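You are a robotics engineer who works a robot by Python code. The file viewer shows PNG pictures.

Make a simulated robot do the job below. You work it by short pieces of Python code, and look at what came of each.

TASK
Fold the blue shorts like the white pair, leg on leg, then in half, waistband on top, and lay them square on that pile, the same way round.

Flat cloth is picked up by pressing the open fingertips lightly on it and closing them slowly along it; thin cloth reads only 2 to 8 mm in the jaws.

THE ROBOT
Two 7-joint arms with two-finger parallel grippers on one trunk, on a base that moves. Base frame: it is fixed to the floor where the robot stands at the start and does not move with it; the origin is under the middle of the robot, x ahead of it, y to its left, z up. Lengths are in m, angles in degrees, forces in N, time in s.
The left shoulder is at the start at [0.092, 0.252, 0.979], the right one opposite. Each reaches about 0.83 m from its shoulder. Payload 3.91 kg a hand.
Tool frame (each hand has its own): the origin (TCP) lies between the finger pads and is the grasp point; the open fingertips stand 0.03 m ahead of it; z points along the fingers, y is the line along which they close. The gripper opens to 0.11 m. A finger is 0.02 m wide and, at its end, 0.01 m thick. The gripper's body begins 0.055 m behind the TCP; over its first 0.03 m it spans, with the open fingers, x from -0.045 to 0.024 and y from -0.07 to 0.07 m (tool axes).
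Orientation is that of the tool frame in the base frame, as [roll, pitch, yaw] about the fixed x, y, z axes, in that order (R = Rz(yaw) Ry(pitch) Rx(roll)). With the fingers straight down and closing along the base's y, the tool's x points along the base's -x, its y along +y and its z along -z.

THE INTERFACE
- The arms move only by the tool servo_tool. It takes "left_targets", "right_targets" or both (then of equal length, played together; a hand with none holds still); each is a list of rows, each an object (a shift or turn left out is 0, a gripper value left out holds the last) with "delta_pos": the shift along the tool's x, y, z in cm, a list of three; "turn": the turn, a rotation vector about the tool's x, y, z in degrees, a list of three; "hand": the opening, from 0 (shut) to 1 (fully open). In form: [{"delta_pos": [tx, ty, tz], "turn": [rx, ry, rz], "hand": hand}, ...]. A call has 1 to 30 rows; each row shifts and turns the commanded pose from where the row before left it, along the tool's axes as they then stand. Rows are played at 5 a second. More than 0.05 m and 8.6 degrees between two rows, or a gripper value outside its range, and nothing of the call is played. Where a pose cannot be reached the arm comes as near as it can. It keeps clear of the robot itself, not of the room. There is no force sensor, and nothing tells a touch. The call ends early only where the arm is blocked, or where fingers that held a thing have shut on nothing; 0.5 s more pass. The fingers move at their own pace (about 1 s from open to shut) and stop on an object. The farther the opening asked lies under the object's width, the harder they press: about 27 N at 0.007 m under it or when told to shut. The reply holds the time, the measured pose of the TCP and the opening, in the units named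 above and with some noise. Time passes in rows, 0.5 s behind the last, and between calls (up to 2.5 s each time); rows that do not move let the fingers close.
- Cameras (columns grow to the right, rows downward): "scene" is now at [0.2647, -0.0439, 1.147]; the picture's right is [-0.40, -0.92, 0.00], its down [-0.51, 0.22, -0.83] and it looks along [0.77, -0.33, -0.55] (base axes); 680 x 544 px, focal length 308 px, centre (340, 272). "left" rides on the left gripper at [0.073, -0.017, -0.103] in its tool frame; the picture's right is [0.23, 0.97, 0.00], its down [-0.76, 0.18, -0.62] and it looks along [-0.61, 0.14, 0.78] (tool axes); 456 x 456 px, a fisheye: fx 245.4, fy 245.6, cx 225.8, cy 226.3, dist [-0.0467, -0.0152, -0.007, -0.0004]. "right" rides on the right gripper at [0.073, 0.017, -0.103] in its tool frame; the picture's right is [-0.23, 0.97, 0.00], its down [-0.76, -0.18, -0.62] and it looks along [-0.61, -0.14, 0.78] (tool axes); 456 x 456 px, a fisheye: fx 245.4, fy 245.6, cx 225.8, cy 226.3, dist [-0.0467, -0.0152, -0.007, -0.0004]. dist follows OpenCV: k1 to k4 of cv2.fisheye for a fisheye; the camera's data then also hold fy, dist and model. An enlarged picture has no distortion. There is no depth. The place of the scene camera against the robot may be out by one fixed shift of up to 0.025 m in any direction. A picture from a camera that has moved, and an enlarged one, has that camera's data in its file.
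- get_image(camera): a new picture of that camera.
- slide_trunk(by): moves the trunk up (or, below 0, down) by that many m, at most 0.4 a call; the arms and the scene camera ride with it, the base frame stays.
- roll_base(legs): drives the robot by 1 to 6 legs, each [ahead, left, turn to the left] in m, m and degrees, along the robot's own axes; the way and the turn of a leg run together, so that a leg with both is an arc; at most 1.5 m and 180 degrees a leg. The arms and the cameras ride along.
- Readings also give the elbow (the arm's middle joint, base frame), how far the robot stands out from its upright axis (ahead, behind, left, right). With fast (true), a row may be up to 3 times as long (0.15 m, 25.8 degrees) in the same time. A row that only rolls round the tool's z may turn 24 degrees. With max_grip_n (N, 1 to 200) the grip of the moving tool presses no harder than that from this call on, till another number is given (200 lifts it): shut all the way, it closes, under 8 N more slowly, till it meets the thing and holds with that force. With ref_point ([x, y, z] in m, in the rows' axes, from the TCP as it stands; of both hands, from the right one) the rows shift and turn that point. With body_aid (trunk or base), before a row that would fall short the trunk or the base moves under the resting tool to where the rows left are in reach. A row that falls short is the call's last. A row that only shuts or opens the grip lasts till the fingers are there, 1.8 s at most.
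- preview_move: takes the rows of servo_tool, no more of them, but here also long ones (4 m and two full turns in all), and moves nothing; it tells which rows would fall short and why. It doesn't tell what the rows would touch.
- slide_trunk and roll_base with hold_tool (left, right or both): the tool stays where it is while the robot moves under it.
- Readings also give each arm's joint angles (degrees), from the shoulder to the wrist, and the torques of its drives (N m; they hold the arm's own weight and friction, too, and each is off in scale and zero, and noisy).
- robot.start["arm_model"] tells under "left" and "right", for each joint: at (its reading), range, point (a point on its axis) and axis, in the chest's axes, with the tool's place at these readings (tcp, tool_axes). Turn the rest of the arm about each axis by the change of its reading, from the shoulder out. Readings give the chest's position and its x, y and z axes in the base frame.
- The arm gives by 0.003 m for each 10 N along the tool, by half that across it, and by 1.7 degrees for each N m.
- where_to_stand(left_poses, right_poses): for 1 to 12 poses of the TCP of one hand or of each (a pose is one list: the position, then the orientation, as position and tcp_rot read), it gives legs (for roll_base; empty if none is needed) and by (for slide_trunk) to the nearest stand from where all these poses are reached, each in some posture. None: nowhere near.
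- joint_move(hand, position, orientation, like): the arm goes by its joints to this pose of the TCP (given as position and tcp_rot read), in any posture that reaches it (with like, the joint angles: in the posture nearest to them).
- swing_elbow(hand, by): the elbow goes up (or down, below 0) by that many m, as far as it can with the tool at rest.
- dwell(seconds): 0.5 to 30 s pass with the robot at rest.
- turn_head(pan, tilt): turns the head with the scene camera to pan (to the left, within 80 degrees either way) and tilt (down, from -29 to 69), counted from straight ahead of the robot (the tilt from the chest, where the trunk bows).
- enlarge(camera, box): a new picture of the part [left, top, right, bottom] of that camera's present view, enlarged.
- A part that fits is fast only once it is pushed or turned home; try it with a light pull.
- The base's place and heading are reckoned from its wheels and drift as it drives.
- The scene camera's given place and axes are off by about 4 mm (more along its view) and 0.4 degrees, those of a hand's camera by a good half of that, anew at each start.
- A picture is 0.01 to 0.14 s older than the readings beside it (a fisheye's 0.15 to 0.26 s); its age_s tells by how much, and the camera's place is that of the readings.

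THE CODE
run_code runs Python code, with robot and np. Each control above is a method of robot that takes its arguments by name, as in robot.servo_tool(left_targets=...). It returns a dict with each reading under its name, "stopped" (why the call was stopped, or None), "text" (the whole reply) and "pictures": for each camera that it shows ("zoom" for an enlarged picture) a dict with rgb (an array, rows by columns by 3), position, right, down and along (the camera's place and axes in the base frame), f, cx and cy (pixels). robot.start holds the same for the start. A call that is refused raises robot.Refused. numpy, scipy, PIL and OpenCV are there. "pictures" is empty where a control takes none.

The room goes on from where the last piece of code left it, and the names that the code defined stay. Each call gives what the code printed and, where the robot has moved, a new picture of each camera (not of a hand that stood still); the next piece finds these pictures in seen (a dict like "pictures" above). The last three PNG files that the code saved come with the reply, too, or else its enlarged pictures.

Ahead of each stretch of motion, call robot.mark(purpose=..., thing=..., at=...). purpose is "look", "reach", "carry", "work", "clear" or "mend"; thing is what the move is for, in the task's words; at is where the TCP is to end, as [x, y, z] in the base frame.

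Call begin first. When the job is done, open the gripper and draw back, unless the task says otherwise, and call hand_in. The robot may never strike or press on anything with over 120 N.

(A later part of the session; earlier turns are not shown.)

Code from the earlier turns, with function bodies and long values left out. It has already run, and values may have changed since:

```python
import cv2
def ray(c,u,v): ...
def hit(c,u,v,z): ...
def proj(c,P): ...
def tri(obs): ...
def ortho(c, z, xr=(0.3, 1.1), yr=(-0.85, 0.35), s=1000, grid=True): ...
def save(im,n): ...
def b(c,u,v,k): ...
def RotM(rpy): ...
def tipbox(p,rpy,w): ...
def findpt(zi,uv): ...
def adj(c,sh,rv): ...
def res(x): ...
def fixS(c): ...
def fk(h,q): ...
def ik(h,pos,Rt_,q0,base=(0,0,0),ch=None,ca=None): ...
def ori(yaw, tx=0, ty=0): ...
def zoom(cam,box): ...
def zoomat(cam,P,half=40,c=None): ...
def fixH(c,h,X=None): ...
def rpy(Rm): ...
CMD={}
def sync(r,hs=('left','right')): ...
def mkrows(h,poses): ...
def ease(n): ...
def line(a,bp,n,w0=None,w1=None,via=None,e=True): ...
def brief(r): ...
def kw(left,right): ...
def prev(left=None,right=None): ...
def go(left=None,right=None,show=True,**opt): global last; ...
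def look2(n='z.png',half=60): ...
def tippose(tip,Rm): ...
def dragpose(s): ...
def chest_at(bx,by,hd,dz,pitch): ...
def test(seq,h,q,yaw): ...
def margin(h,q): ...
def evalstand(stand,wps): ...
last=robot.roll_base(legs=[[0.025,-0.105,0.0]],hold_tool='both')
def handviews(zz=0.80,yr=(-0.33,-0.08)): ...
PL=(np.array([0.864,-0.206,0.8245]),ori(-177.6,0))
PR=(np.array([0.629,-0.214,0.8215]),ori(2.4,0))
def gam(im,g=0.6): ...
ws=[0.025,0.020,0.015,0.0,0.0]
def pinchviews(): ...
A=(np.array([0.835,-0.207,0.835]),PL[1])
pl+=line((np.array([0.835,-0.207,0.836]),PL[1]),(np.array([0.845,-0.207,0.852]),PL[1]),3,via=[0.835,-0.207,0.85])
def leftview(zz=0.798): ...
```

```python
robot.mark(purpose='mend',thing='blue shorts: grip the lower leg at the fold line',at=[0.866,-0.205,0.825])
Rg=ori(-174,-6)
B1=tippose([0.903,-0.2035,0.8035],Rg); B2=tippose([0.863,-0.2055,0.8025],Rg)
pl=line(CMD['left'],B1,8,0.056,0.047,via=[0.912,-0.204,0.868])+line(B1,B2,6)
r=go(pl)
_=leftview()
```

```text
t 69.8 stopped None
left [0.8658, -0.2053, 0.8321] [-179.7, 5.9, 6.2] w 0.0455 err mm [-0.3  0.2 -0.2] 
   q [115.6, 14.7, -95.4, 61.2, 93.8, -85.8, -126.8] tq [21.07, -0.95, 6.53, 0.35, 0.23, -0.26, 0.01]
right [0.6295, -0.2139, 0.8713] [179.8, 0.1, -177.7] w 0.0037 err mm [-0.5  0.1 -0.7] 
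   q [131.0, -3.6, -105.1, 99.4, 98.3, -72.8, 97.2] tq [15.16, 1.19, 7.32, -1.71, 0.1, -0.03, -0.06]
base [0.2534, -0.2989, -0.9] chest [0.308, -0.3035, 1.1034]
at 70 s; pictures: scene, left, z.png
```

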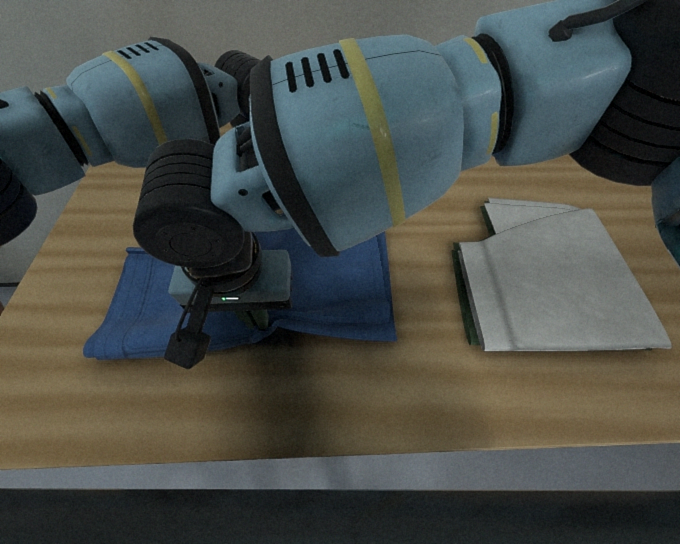

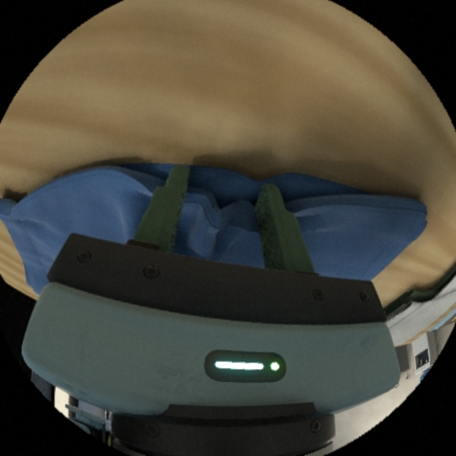

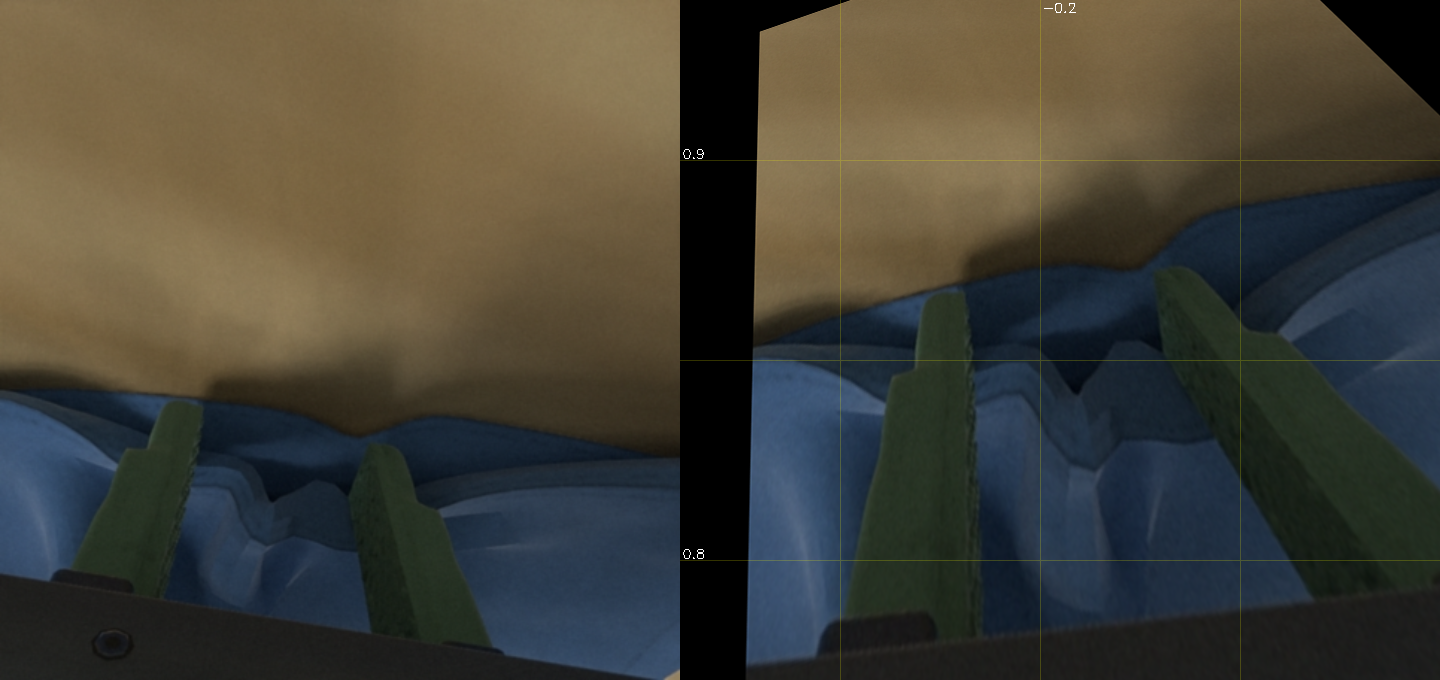

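```python
B3=tippose([0.861,-0.2055,0.7925],ori(-174,-3))
r=go(line(CMD['left'],B3,3)+[B3])
ws=[0.041,0.036,0.031,0.026,0.021,0.015,0.0,0.0]
r=go([(B3[0],B3[1],w) for w in ws])
a=zoom('left',[165,110,295,240]); save(cv2.resize(gam(a['rgb'],0.8),None,fx=1.6,fy=1.6),'z.png')
```

```text
t 70.9 stopped None
left [0.8623, -0.2056, 0.825] [-179.9, 2.8, 6.1] w 0.0455 err mm [-0.3 -0.1  2.5] 
   q [115.3, 16.5, -96.0, 65.9, 91.0, -82.9, -123.7] tq [17.8, -0.93, 5.27, 0.55, 0.28, -0.08, 0.04]
right [0.6292, -0.214, 0.8713] [179.8, 0.1, -177.7] w 0.0037 err mm [-0.8  0.  -0.7] 
   q [130.9, -3.6, -105.1, 99.4, 98.3, -72.7, 97.2] tq [14.9, 1.81, 7.33, -1.79, 0.1, -0.04, -0.08]
base [0.2534, -0.2989, -0.9] chest [0.3077, -0.3036, 1.1035]
t 74.5 stopped None
left [0.8616, -0.2051, 0.8252] [-179.8, 2.9, 6.2] w 0.0104 err mm [-1.   0.4  2.7] 
   q [115.2, 16.6, -95.9, 66.0, 90.9, -83.1, -123.6] tq [17.97, -0.82, 5.18, 0.49, 0.12, 0.05, 0.03]
right [0.6297, -0.2139, 0.8715] [179.8, 0.1, -177.7] w 0.0037 err mm [-0.3  0.1 -0.5] 
   q [130.9, -3.6, -105.1, 99.2, 98.3, -72.8, 97.1] tq [15.11, 2.01, 7.38, -1.63, 0.04, -0.02, -0.04]
base [0.2534, -0.2989, -0.9] chest [0.3075, -0.3036, 1.1034]
at 75 s; pictures: scene, left, z.png
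```

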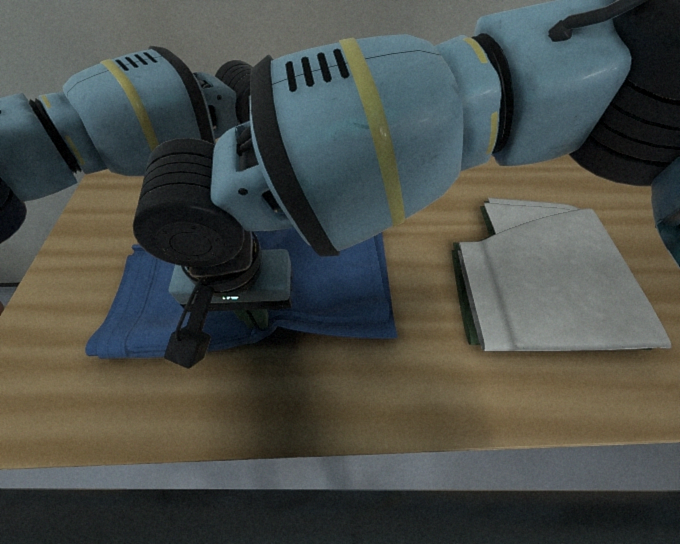

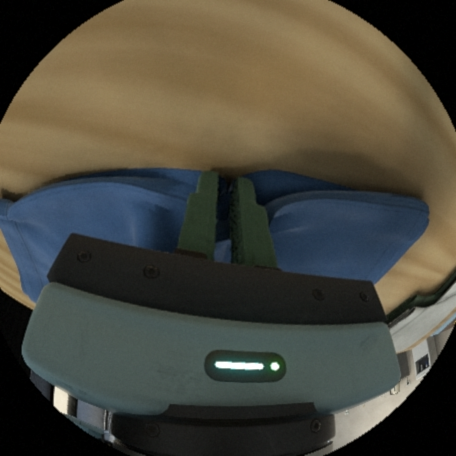

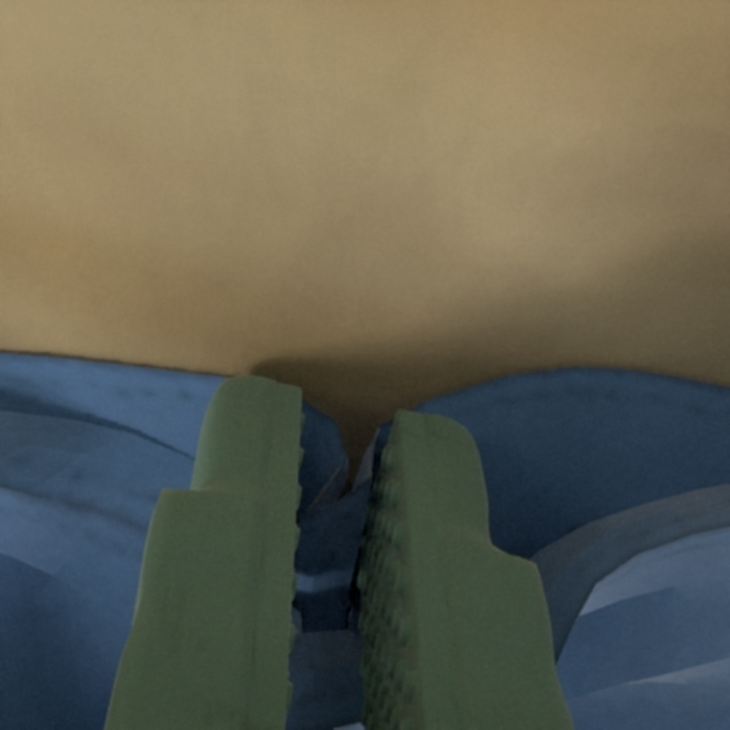

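```python
robot.mark(purpose='work',thing='blue shorts: fold in half',at=[0.866,-0.206,1.10])
RL=ori(-177.6,0)
r=go(line(CMD['left'],(np.array([0.866,-0.205,0.905]),RL),9),line(CMD['right'],(np.array([0.630,-0.214,0.905]),PR[1]),9))
_=handviews(None)
```

```text
t 76.7 stopped None
left [0.8648, -0.2046, 0.9049] [-180.0, 0.2, 2.3] w 0.0104 err mm [-1.2  0.4 -0.1] 
   q [121.9, 18.4, -93.1, 70.2, 92.6, -88.3, -125.3] tq [22.35, 0.04, 7.77, 0.3, -0.03, -0.01, 0.07]
right [0.6297, -0.2139, 0.9047] [179.8, 0.1, -177.7] w 0.0037 err mm [-0.3  0.1 -0.3] 
   q [133.3, -2.7, -101.8, 99.6, 101.1, -75.7, 96.5] tq [14.72, 1.76, 7.51, -2.31, 0.14, -0.07, -0.06]
base [0.2534, -0.2989, -0.9] chest [0.3078, -0.3035, 1.1049]
at 77 s; pictures: scene, right, left, z.png
```

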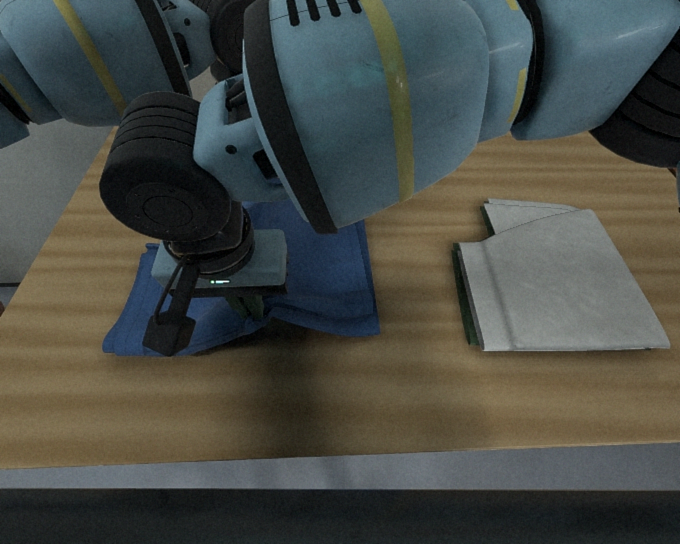

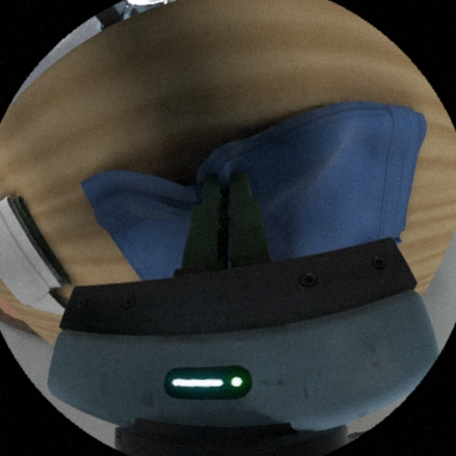

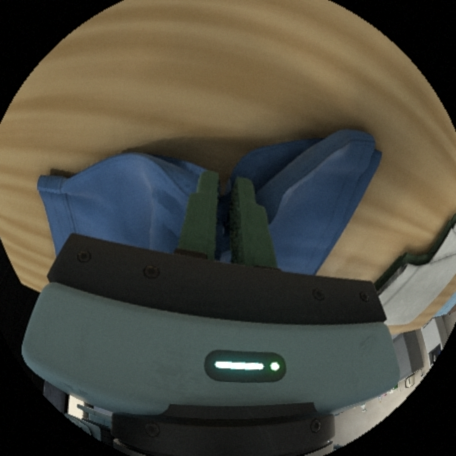

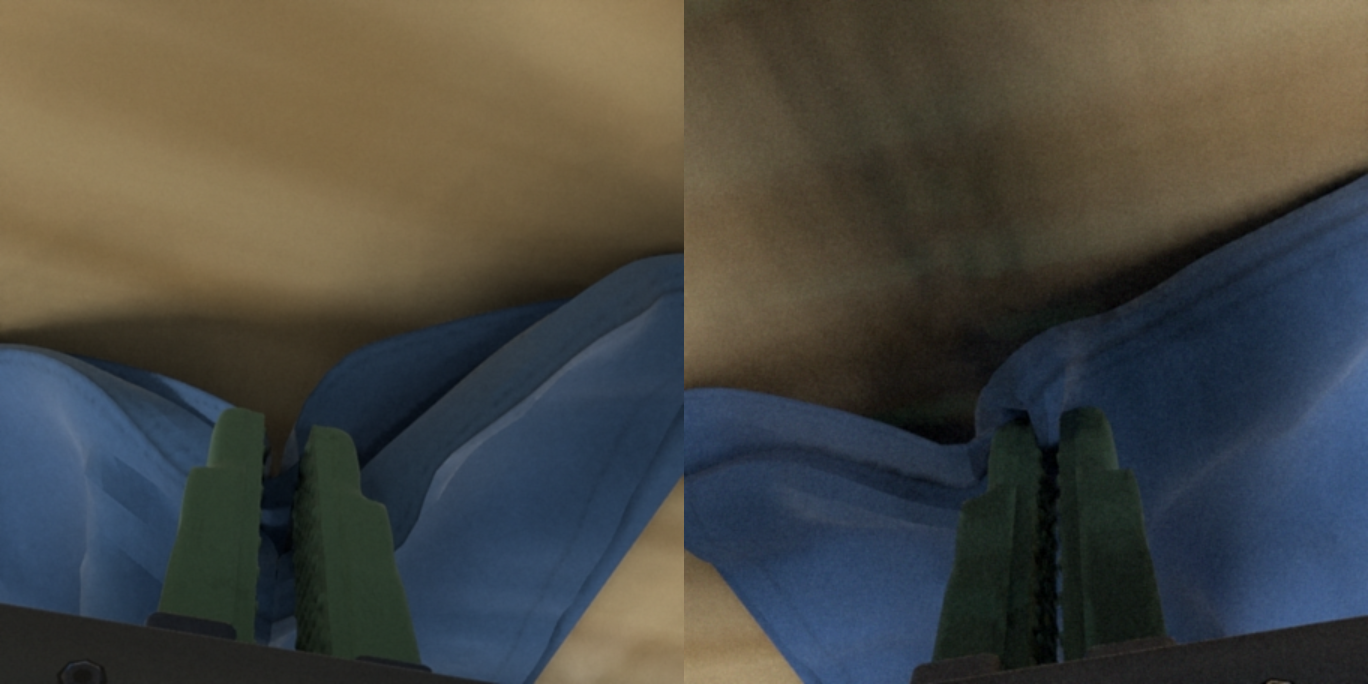

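```python
pl=line(CMD['left'],(np.array([0.866,-0.225,1.105]),ori(-178.5,0)),16); pr=line(CMD['right'],(np.array([0.630,-0.231,1.105]),ori(1.5,0)),16)
pv=robot.preview_move(**kw(pl,pr))['text']; print(pv)
if 'every row' in pv:
    r=go(pl,pr)
    _=handviews(None)
```

```text
every row is in reach
t 80.4 stopped None
left [0.8654, -0.2251, 1.1049] [179.9, 0.2, 1.7] w 0.0104 err mm [-0.6 -0.1 -0.1] 
   q [139.1, 9.4, -86.7, 53.3, 101.8, -106.1, -131.4] tq [21.96, 0.59, 6.04, -0.64, -0.06, -0.01, 0.04]
right [0.6308, -0.2312, 1.1042] [179.9, 0.1, -178.2] w 0.0037 err mm [ 0.8 -0.2 -0.8] 
   q [149.2, 1.3, -85.4, 91.4, 119.1, -93.9, 89.7] tq [14.34, 3.82, 6.71, -4.05, 0.04, 0.05, -0.01]
base [0.2534, -0.2989, -0.9] chest [0.3079, -0.3036, 1.1044]
at 81 s; pictures: scene, right, left, z.png
```

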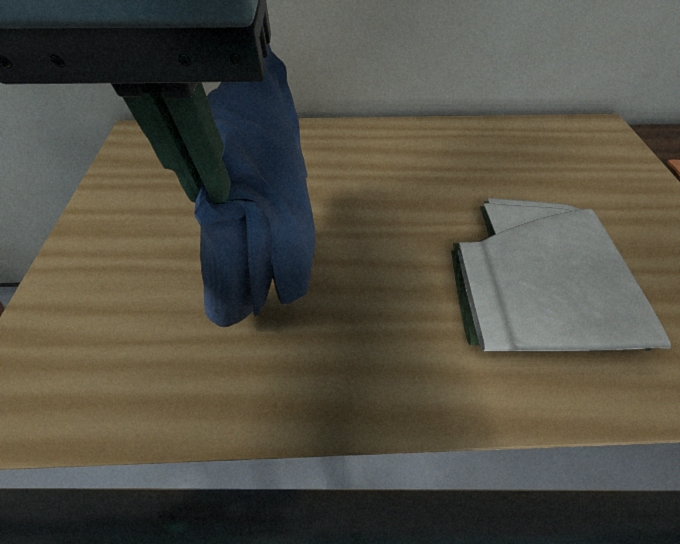

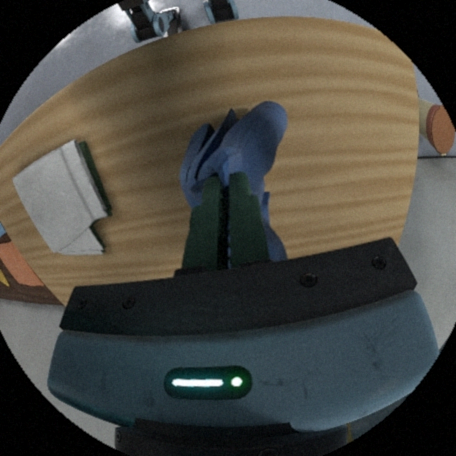

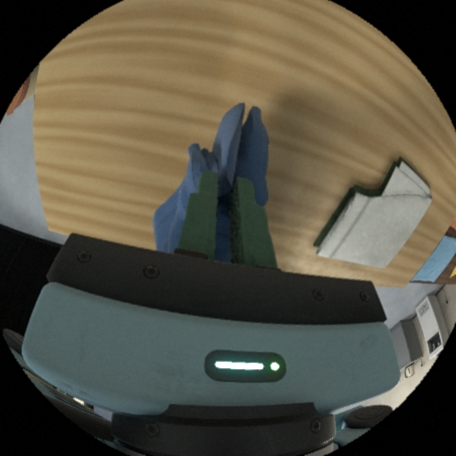

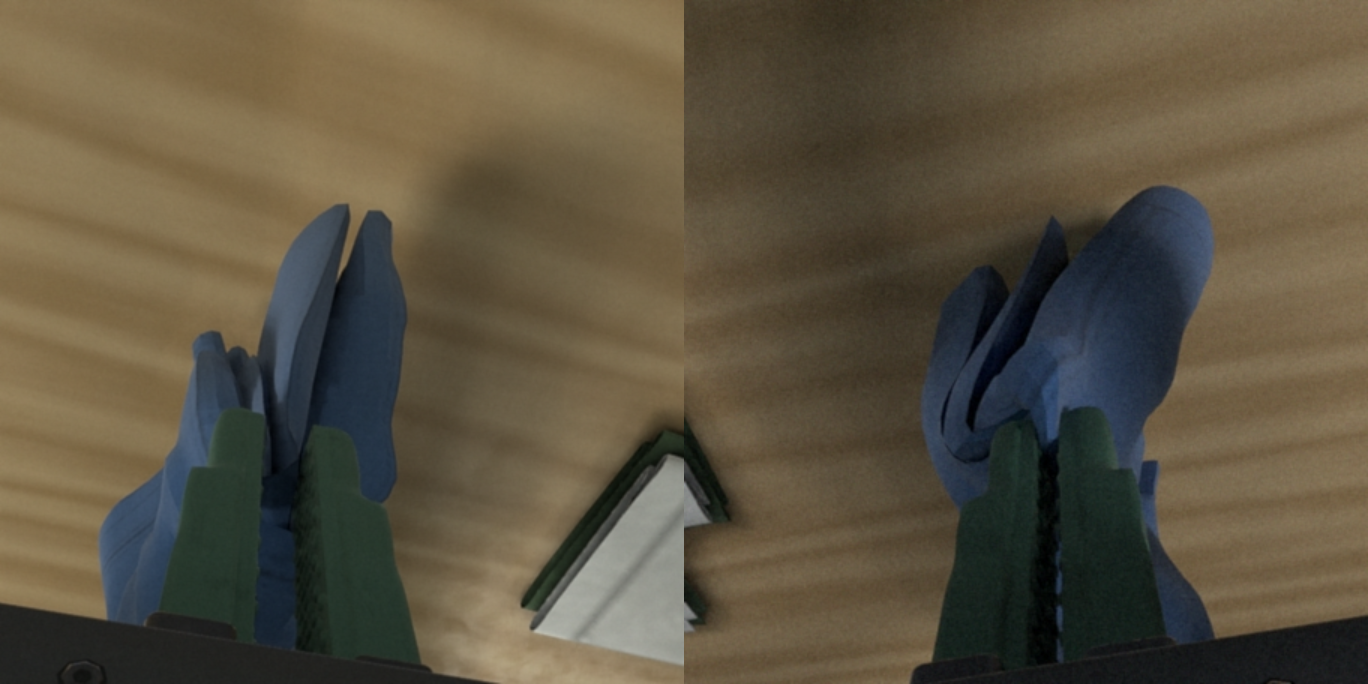

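```python
S6=dict(seen)
zs=zoom('scene',[110,40,470,328+20]); zs2=zoom('scene',[180,230,330,350]); zr=zoom('right',[170,80,310,220])
save(gam(zs['rgb'],0.7),'z.png'); save(np.hstack([gam(zs2['rgb'],0.7),cv2.resize(gam(zr['rgb'],0.7),(544,544))]),'z2.png')
zp2=fixS(zoom('scene',[440,180,680,372])); save(ortho(zp2,0.818,xr=(0.55,0.95),yr=(-0.85,-0.45),s=1500),'ortho.png')
```

```text
at 83 s; pictures: z.png, z2.png, ortho.png
```

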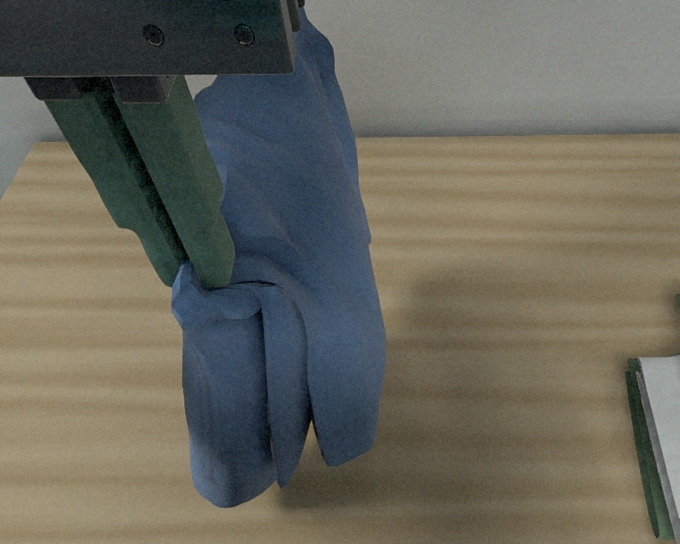

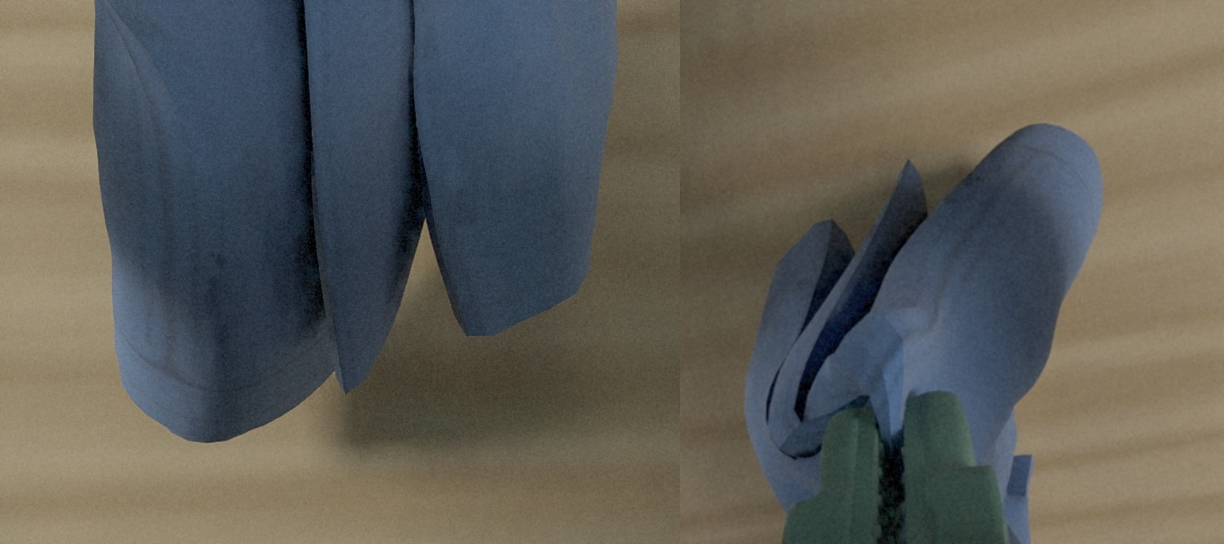

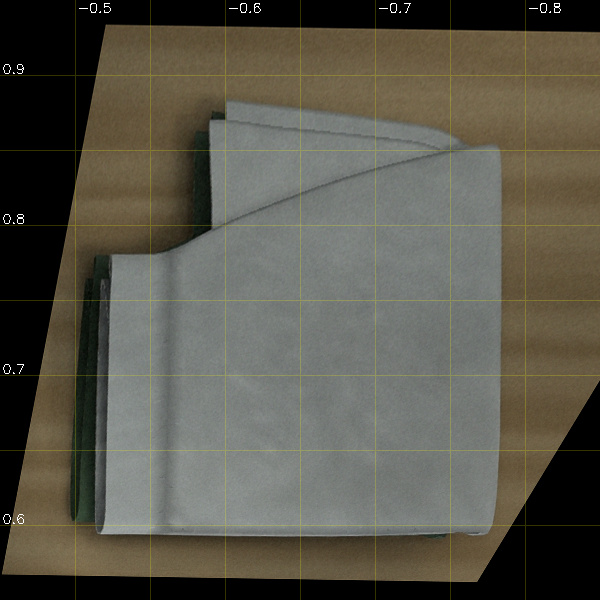

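```python
k=456/544
zsx=fixS(zs2)
for n,o in {'inner hem lower leg':[(zsx,345,393),(zr,230*k,158*k)],'inner hem upper leg':[(zsx,470,336),(zr,152*k,220*k)],'waist centre':[(zsx,210,442),(zr,362*k,124*k)]}.items():
    P,e=tri(o); print(n,P.round(4),[v.tolist() for v in e])
print('waist centre at z', [hit(zsx,210,442,z).round(3) for z in (0.82,0.84,0.86)])
print('outer hems at z .88',hit(S6['left'],243,103,0.88).round(3),hit(S6['left'],255,107,0.88).round(3))
print('waist outer', [hit(S6['right'],268,193,z).round(3) for z in (0.82,0.84,0.86)])
ch=np.array(last['chest position']); ca=np.array(last['chest axes']).T
def chk(y,z,ty,dby,dbx=0,dz=0):
    out=[]
    for h,xx,yaw in (('left',0.858,-180),('right',0.622,0)):
        q,e,el=ik(h,[xx,y,z],ori(yaw,0,ty),np.array(last[h+'_joint angles']),ch=ch+[dbx,dby,dz],ca=ca); out.append((h,q.round().tolist(),round(e,1)))
    print(y,z,ty,'base y',round(-0.299+dby,3),out)
for y,z,ty,dby in ((-0.52,1.10,0,-0.29),(-0.60,1.02,5,-0.29),(-0.64,0.98,10,-0.29),(-0.66,0.96,15,-0.29),(-0.64,0.98,10,-0.46),(-0.78,0.865,30,-0.46),(-0.78,0.865,30,-0.50),(-0.64,0.98,10,-0.50),(-0.79,0.86,45,-0.50)): chk(y,z,ty,dby)
```

```text
inner hem lower leg [ 0.6157 -0.221   0.8958] [[0.8, -0.9], [0.4, -0.8]]
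inner hem upper leg [ 0.6292 -0.2534  0.9012] [[1.5, -2.0], [0.6, -1.5]]
waist centre [ 0.6258 -0.1651  0.8369] [[-1.8, 1.7], [-0.8, 1.3]]
waist centre at z [array([ 0.633, -0.159,  0.82 ]), array([ 0.625, -0.167,  0.84 ]), array([ 0.617, -0.174,  0.86 ])]
outer hems at z .88 [ 0.892 -0.242  0.88 ] [ 0.891 -0.259  0.88 ]
waist outer [array([ 0.799, -0.184,  0.82 ]), array([ 0.787, -0.186,  0.84 ]), array([ 0.774, -0.188,  0.86 ])]
-0.52 1.1 0 base y -0.589 [('left', [139.0, 10.0, -87.0, 57.0, 102.0, -106.0, -131.0], np.float64(0.0)), ('right', [149.0, 1.0, -86.0, 93.0, 120.0, -93.0, 93.0], np.float64(0.0))]
-0.6 1.02 5 base y -0.589 [('left', [133.0, -3.0, -91.0, 49.0, 98.0, -101.0, -128.0], np.float64(0.0)), ('right', [141.0, 18.0, -90.0, 115.0, 111.0, -83.0, 96.0], np.float64(0.0))]
-0.64 0.98 10 base y -0.589 [('left', [130.0, -14.0, -95.0, 35.0, 95.0, -101.0, -131.0], np.float64(0.0)), ('right', [136.0, 28.0, -92.0, 124.0, 104.0, -77.0, 94.0], np.float64(0.0))]
-0.66 0.96 15 base y -0.589 [('left', [126.0, -21.0, -90.0, 27.0, 84.0, -104.0, -133.0], np.float64(8.3)), ('right', [132.0, 35.0, -93.0, 128.0, 100.0, -72.0, 92.0], np.float64(0.0))]
-0.64 0.98 10 base y -0.759 [('left', [131.0, 17.0, -95.0, 70.0, 94.0, -100.0, -127.0], np.float64(0.0)), ('right', [137.0, -2.0, -93.0, 99.0, 105.0, -74.0, 99.0], np.float64(0.0))]
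-0.78 0.865 30 base y -0.759 [('left', [113.0, -21.0, -90.0, 26.0, 64.0, -107.0, -135.0], np.float64(6.9)), ('right', [115.0, 34.0, -97.0, 127.0, 78.0, -55.0, 94.0], np.float64(0.0))]
-0.78 0.865 30 base y -0.799 [('left', [120.0, -13.0, -108.0, 39.0, 85.0, -102.0, -129.0], np.float64(0.0)), ('right', [114.0, 27.0, -97.0, 124.0, 76.0, -55.0, 98.0], np.float64(0.0))]
-0.64 0.98 10 base y -0.799 [('left', [131.0, 23.0, -95.0, 74.0, 93.0, -100.0, -129.0], np.float64(0.0)), ('right', [138.0, -9.0, -93.0, 91.0, 106.0, -74.0, 98.0], np.float64(0.0))]
-0.79 0.86 45 base y -0.799 [('left', [112.0, -21.0, -97.0, 27.0, 59.0, -113.0, -135.0], np.float64(16.0)), ('right', [104.0, 36.0, -93.0, 126.0, 72.0, -43.0, 90.0], np.float64(0.0))]
at 83 s; pictures: none, as the robot has not moved
```

```python
robot.mark(purpose='carry',thing='blue shorts onto the pile',at=[0.856,-0.79,0.865])
last=robot.roll_base(legs=[[0.005,-0.320,0.0]]); sync(last); brief(last)
c=robot.get_image(camera='scene')['pictures']['scene']
cl=robot.get_image(camera='left')['pictures']['left']; cr=robot.get_image(camera='right')['pictures']['right']
save(np.hstack([ortho(fixS(c),0.818,xr=(0.55,0.95),yr=(-0.85,-0.45),s=1500),ortho(cr,0.818,xr=(0.55,0.95),yr=(-0.85,-0.45),s=1500),ortho(cl,0.818,xr=(0.55,0.95),yr=(-0.85,-0.45),s=1500)]),'ortho.png')
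```

```text
t 86.3 stopped None
left [0.8673, -0.5482, 1.1044] [179.9, 0.2, 1.5] w 0.0104 err mm [0. 0. 0.] 
   q [139.1, 9.4, -86.8, 53.3, 101.8, -106.1, -131.4] tq [21.56, 1.26, 6.15, -0.54, 0.04, 0.02, 0.05]
right [0.6325, -0.5528, 1.104] [179.9, 0.1, -178.5] w 0.0037 err mm [0. 0. 0.] 
   q [149.2, 1.3, -85.4, 91.4, 119.1, -93.9, 89.7] tq [14.56, 3.7, 6.98, -4.09, 0.11, 0.03, -0.07]
base [0.2576, -0.6219, -1.0] chest [0.3091, -0.6239, 1.1044]
at 87 s; pictures: scene, right, left, ortho.png
```

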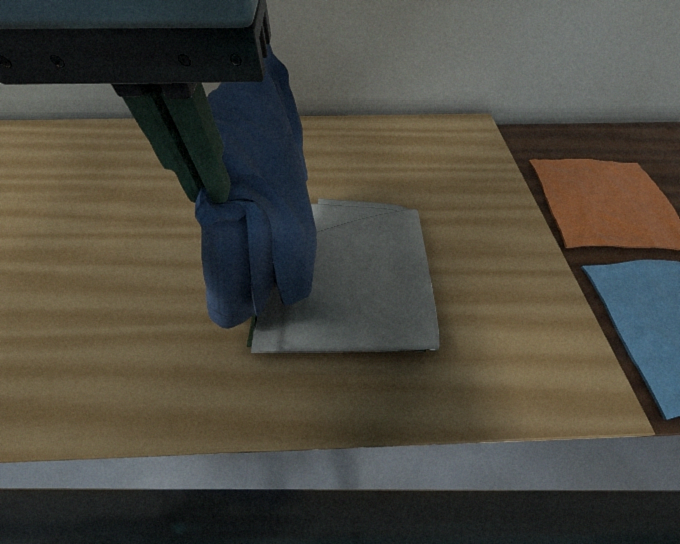

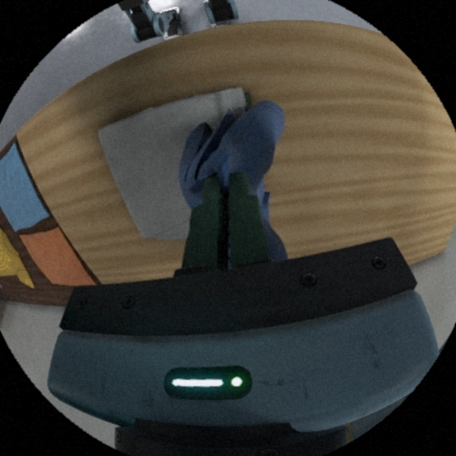

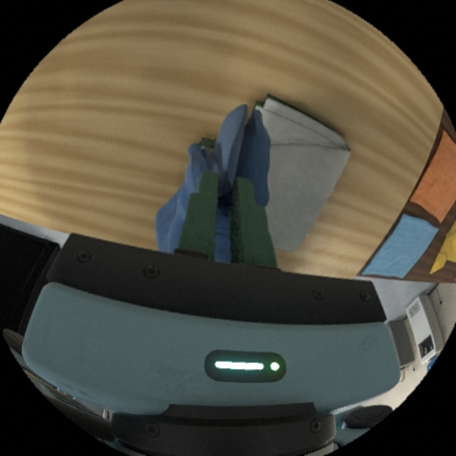

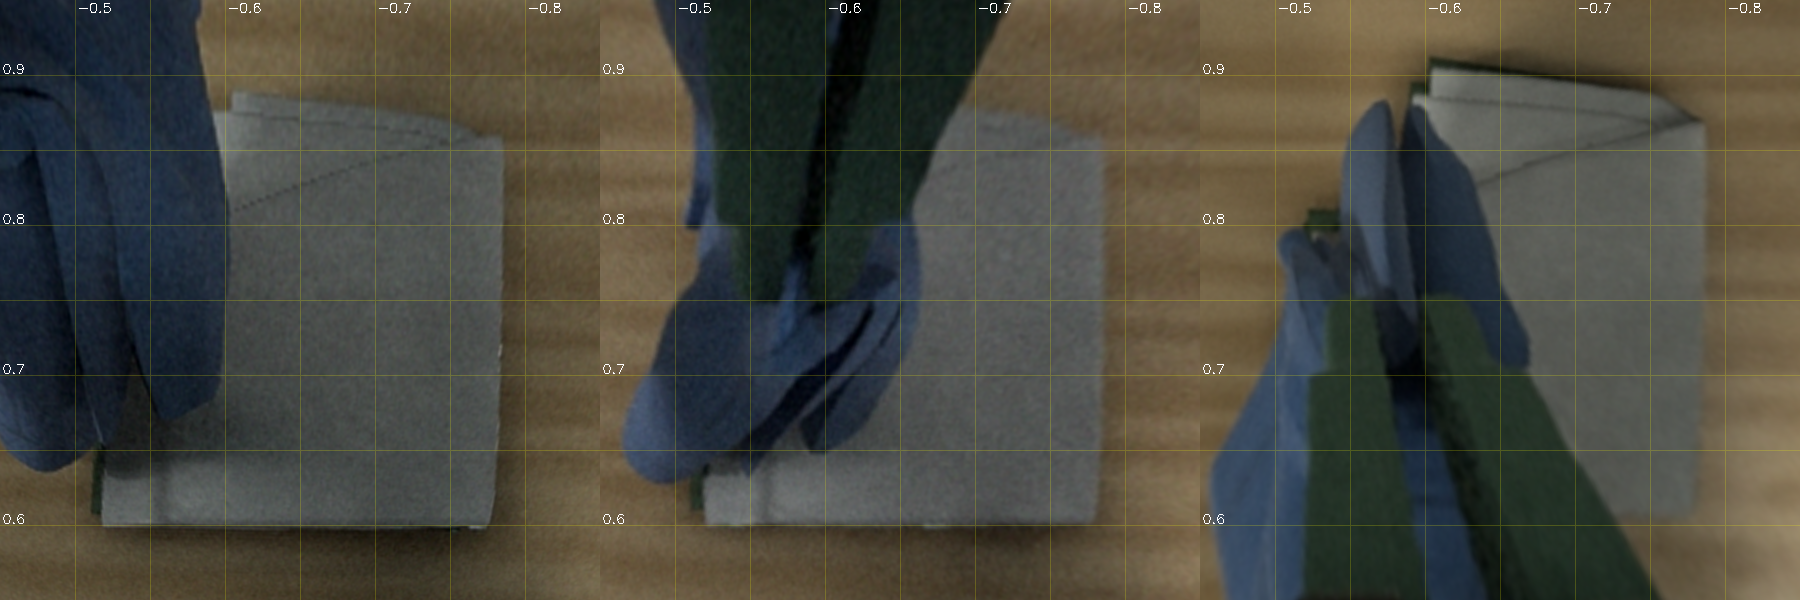

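```python
from scipy.interpolate import PchipInterpolator
def laypose(y,z,ty):
    return tippose([0.861,y-0.002,z],ori(-180.5,0,ty)), tippose([0.626,y+0.001,z],ori(-0.5,0,ty))
def laypath(keys,n):
    K=np.array(keys,float); d=np.r_[0,np.cumsum(np.linalg.norm(np.diff(K[:,:2],axis=0),axis=1))]; f=PchipInterpolator(d/d[-1],K,axis=0)
    ps=[laypose(*f(min(s,1))) for s in ease(n)]
    return [p[0] for p in ps],[p[1] for p in ps]
robot.mark(purpose='carry',thing='blue shorts onto the pile',at=[0.861,-0.79,0.865])
pl,pr=laypath([(-0.552,1.074,0),(-0.573,1.052,2),(-0.584,1.025,3),(-0.595,1.0,4)],9)
r=go(pl,pr)
def layviews():
    zs=zoom('scene',[170,150,470,390]); zr=zoom('right',[110,50,330,270]); zl=zoom('left',[130,50,350,270])
    save(gam(zs['rgb'],0.7),'z.png'); save(np.hstack([cv2.resize(gam(zl['rgb'],0.8),(640,640)),cv2.resize(gam(zr['rgb'],0.7),(640,640))]),'z2.png')
layviews()
```

```text
t 89.7 stopped None
left [0.8609, -0.598, 1.0293] [-176.1, 0.0, -0.6] w 0.0104 err mm [-0.1  1.1 -0.6] 
   q [132.6, 3.9, -88.8, 55.6, 96.8, -101.7, -127.5] tq [22.26, 1.58, 6.7, -0.47, -0.01, -0.05, 0.04]
right [0.6261, -0.5948, 1.0299] [176.1, -0.1, 179.7] w 0.0037 err mm [ 0.1  1.3 -0. ] 
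   q [142.5, 11.3, -89.8, 108.4, 112.0, -83.6, 95.9] tq [14.14, 2.24, 6.91, -3.48, -0.04, 0.11, -0.08]
base [0.2576, -0.6217, -1.0] chest [0.3092, -0.623, 1.1052]
at 90 s; pictures: scene, right, left, z.png, z2.png
```

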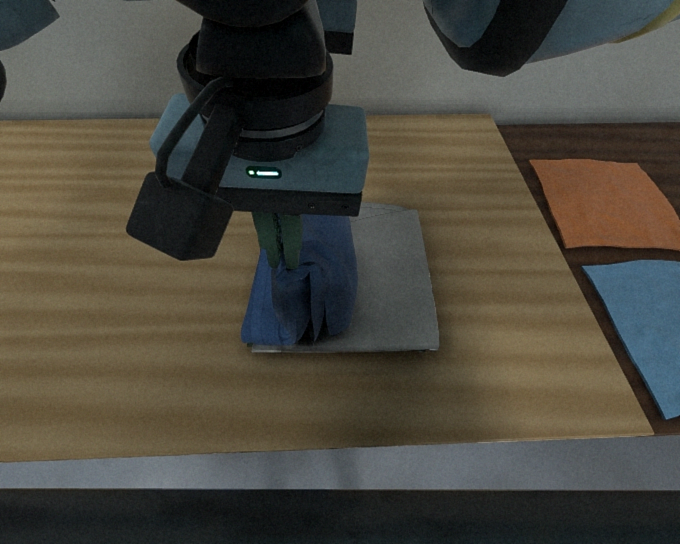

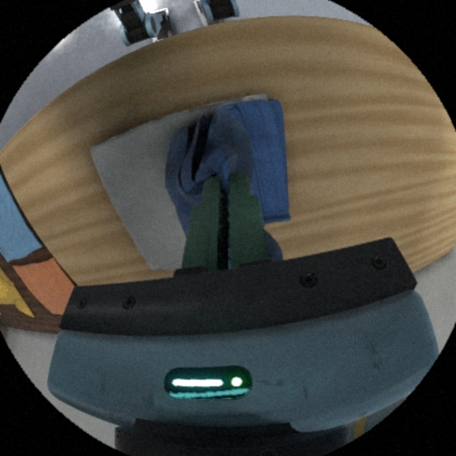

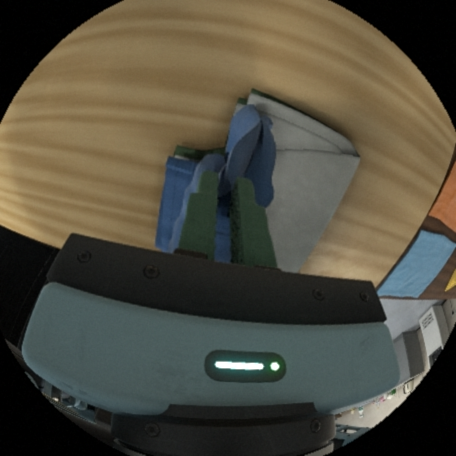

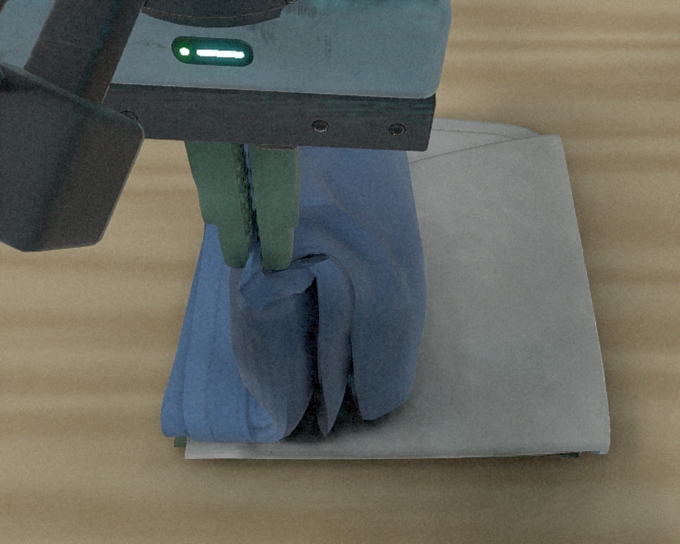

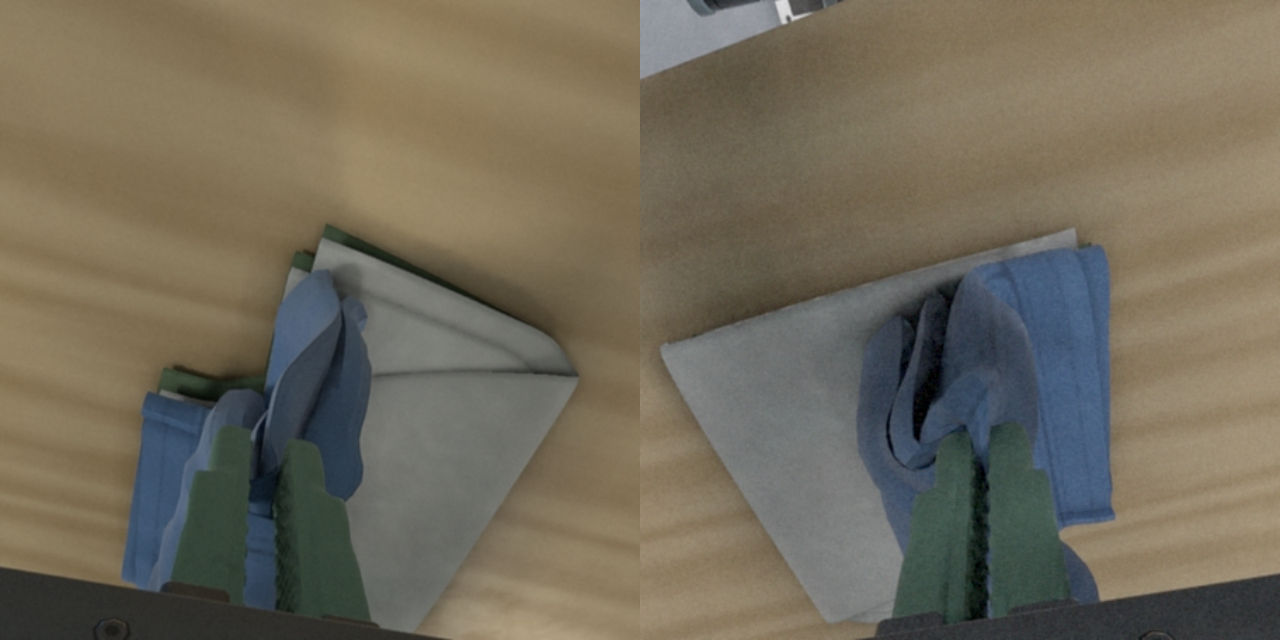

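```python
zs=fixS(zoom('scene',[230,260,380,380])); zr=zoom('right',[150,80,300,230]); zl=zoom('left',[155,80,305,230])
save(np.hstack([gam(zs['rgb'],0.6),cv2.resize(gam(zr['rgb'],0.6),(544,544)),cv2.resize(gam(zl['rgb'],0.7),(544,544))]),'z.png')
save(np.hstack([gam(ortho(zz_,0.82,xr=(0.57,0.93),yr=(-0.72,-0.46),s=2000),0.7) for zz_ in (zs,zr,zl)]),'ortho.png')
```

```text
at 90 s; pictures: z.png, ortho.png
```

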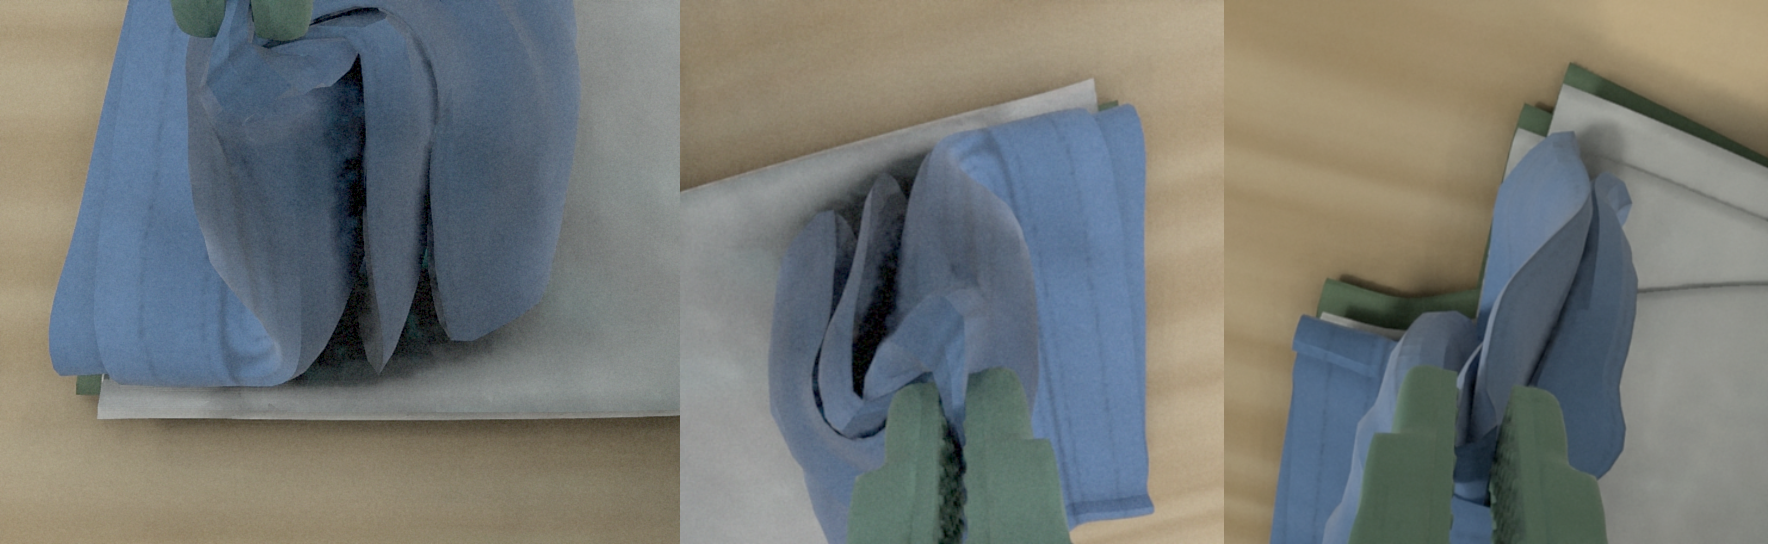

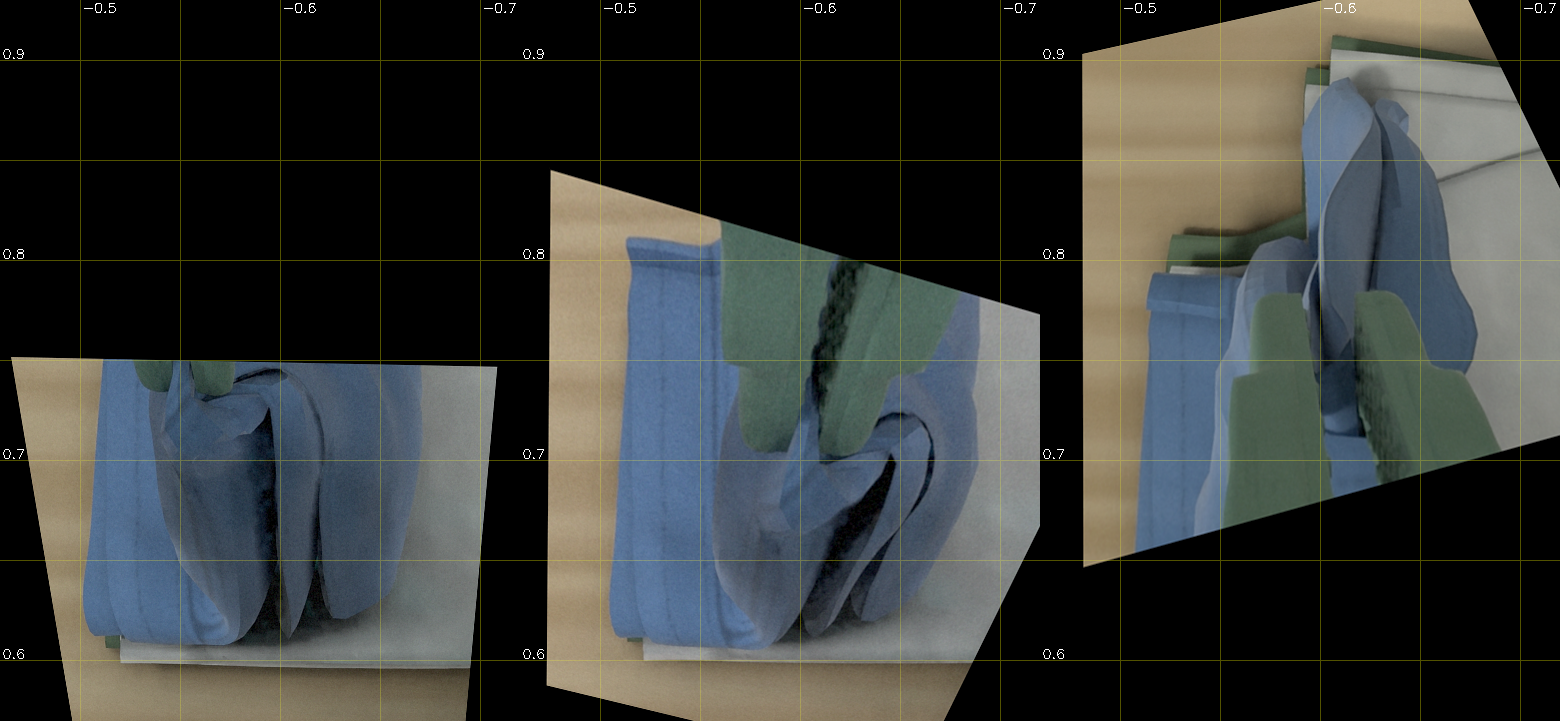

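```python
robot.mark(purpose='mend',thing='blue shorts: set the hems on the white hems',at=[0.859,-0.56,1.03])
def laypose(y,z,ty):
    return tippose([0.859,y-0.002,z],ori(-180.5,0,ty)), tippose([0.624,y+0.001,z],ori(-0.5,0,ty))
pl,pr=laypath([(-0.595,1.0,4),(-0.572,1.045,4),(-0.548,1.066,4),(-0.535,1.055,5),(-0.543,1.03,6),(-0.556,1.002,7)],16)
r=go(pl,pr)
def layviews2():
    zs=fixS(zoom('scene',[200,240,400,400])); zr=zoom('right',[130,60,330,260]); zl=zoom('left',[135,60,335,260])
    save(np.hstack([gam(zs['rgb'],0.6),cv2.resize(gam(zr['rgb'],0.6),(544,544)),cv2.resize(gam(zl['rgb'],0.7),(544,544))]),'z.png')
    save(np.hstack([gam(ortho(zz_,0.82,xr=(0.57,0.93),yr=(-0.72,-0.44),s=2000),0.7) for zz_ in (zs,zr,zl)]),'ortho.png')
layviews2()
```

```text
t 94.1 stopped None
left [0.8587, -0.5604, 1.0319] [-172.9, 0.0, -0.5] w 0.0104 err mm [-0.3  1.3  0.1] 
   q [134.0, 8.7, -91.0, 60.8, 97.1, -103.3, -127.5] tq [21.15, 0.94, 6.62, -0.36, -0.13, -0.02, 0.07]
right [0.6241, -0.5578, 1.0318] [172.9, 0.1, 179.4] w 0.0037 err mm [0.1 0.9 0. ] 
   q [142.1, 6.7, -89.0, 104.6, 111.0, -80.9, 97.3] tq [14.23, 2.59, 7.62, -2.91, -0.03, 0.3, -0.02]
base [0.2576, -0.6217, -1.0] chest [0.309, -0.623, 1.1044]
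at 94 s; pictures: scene, right, left, z.png, ortho.png
```

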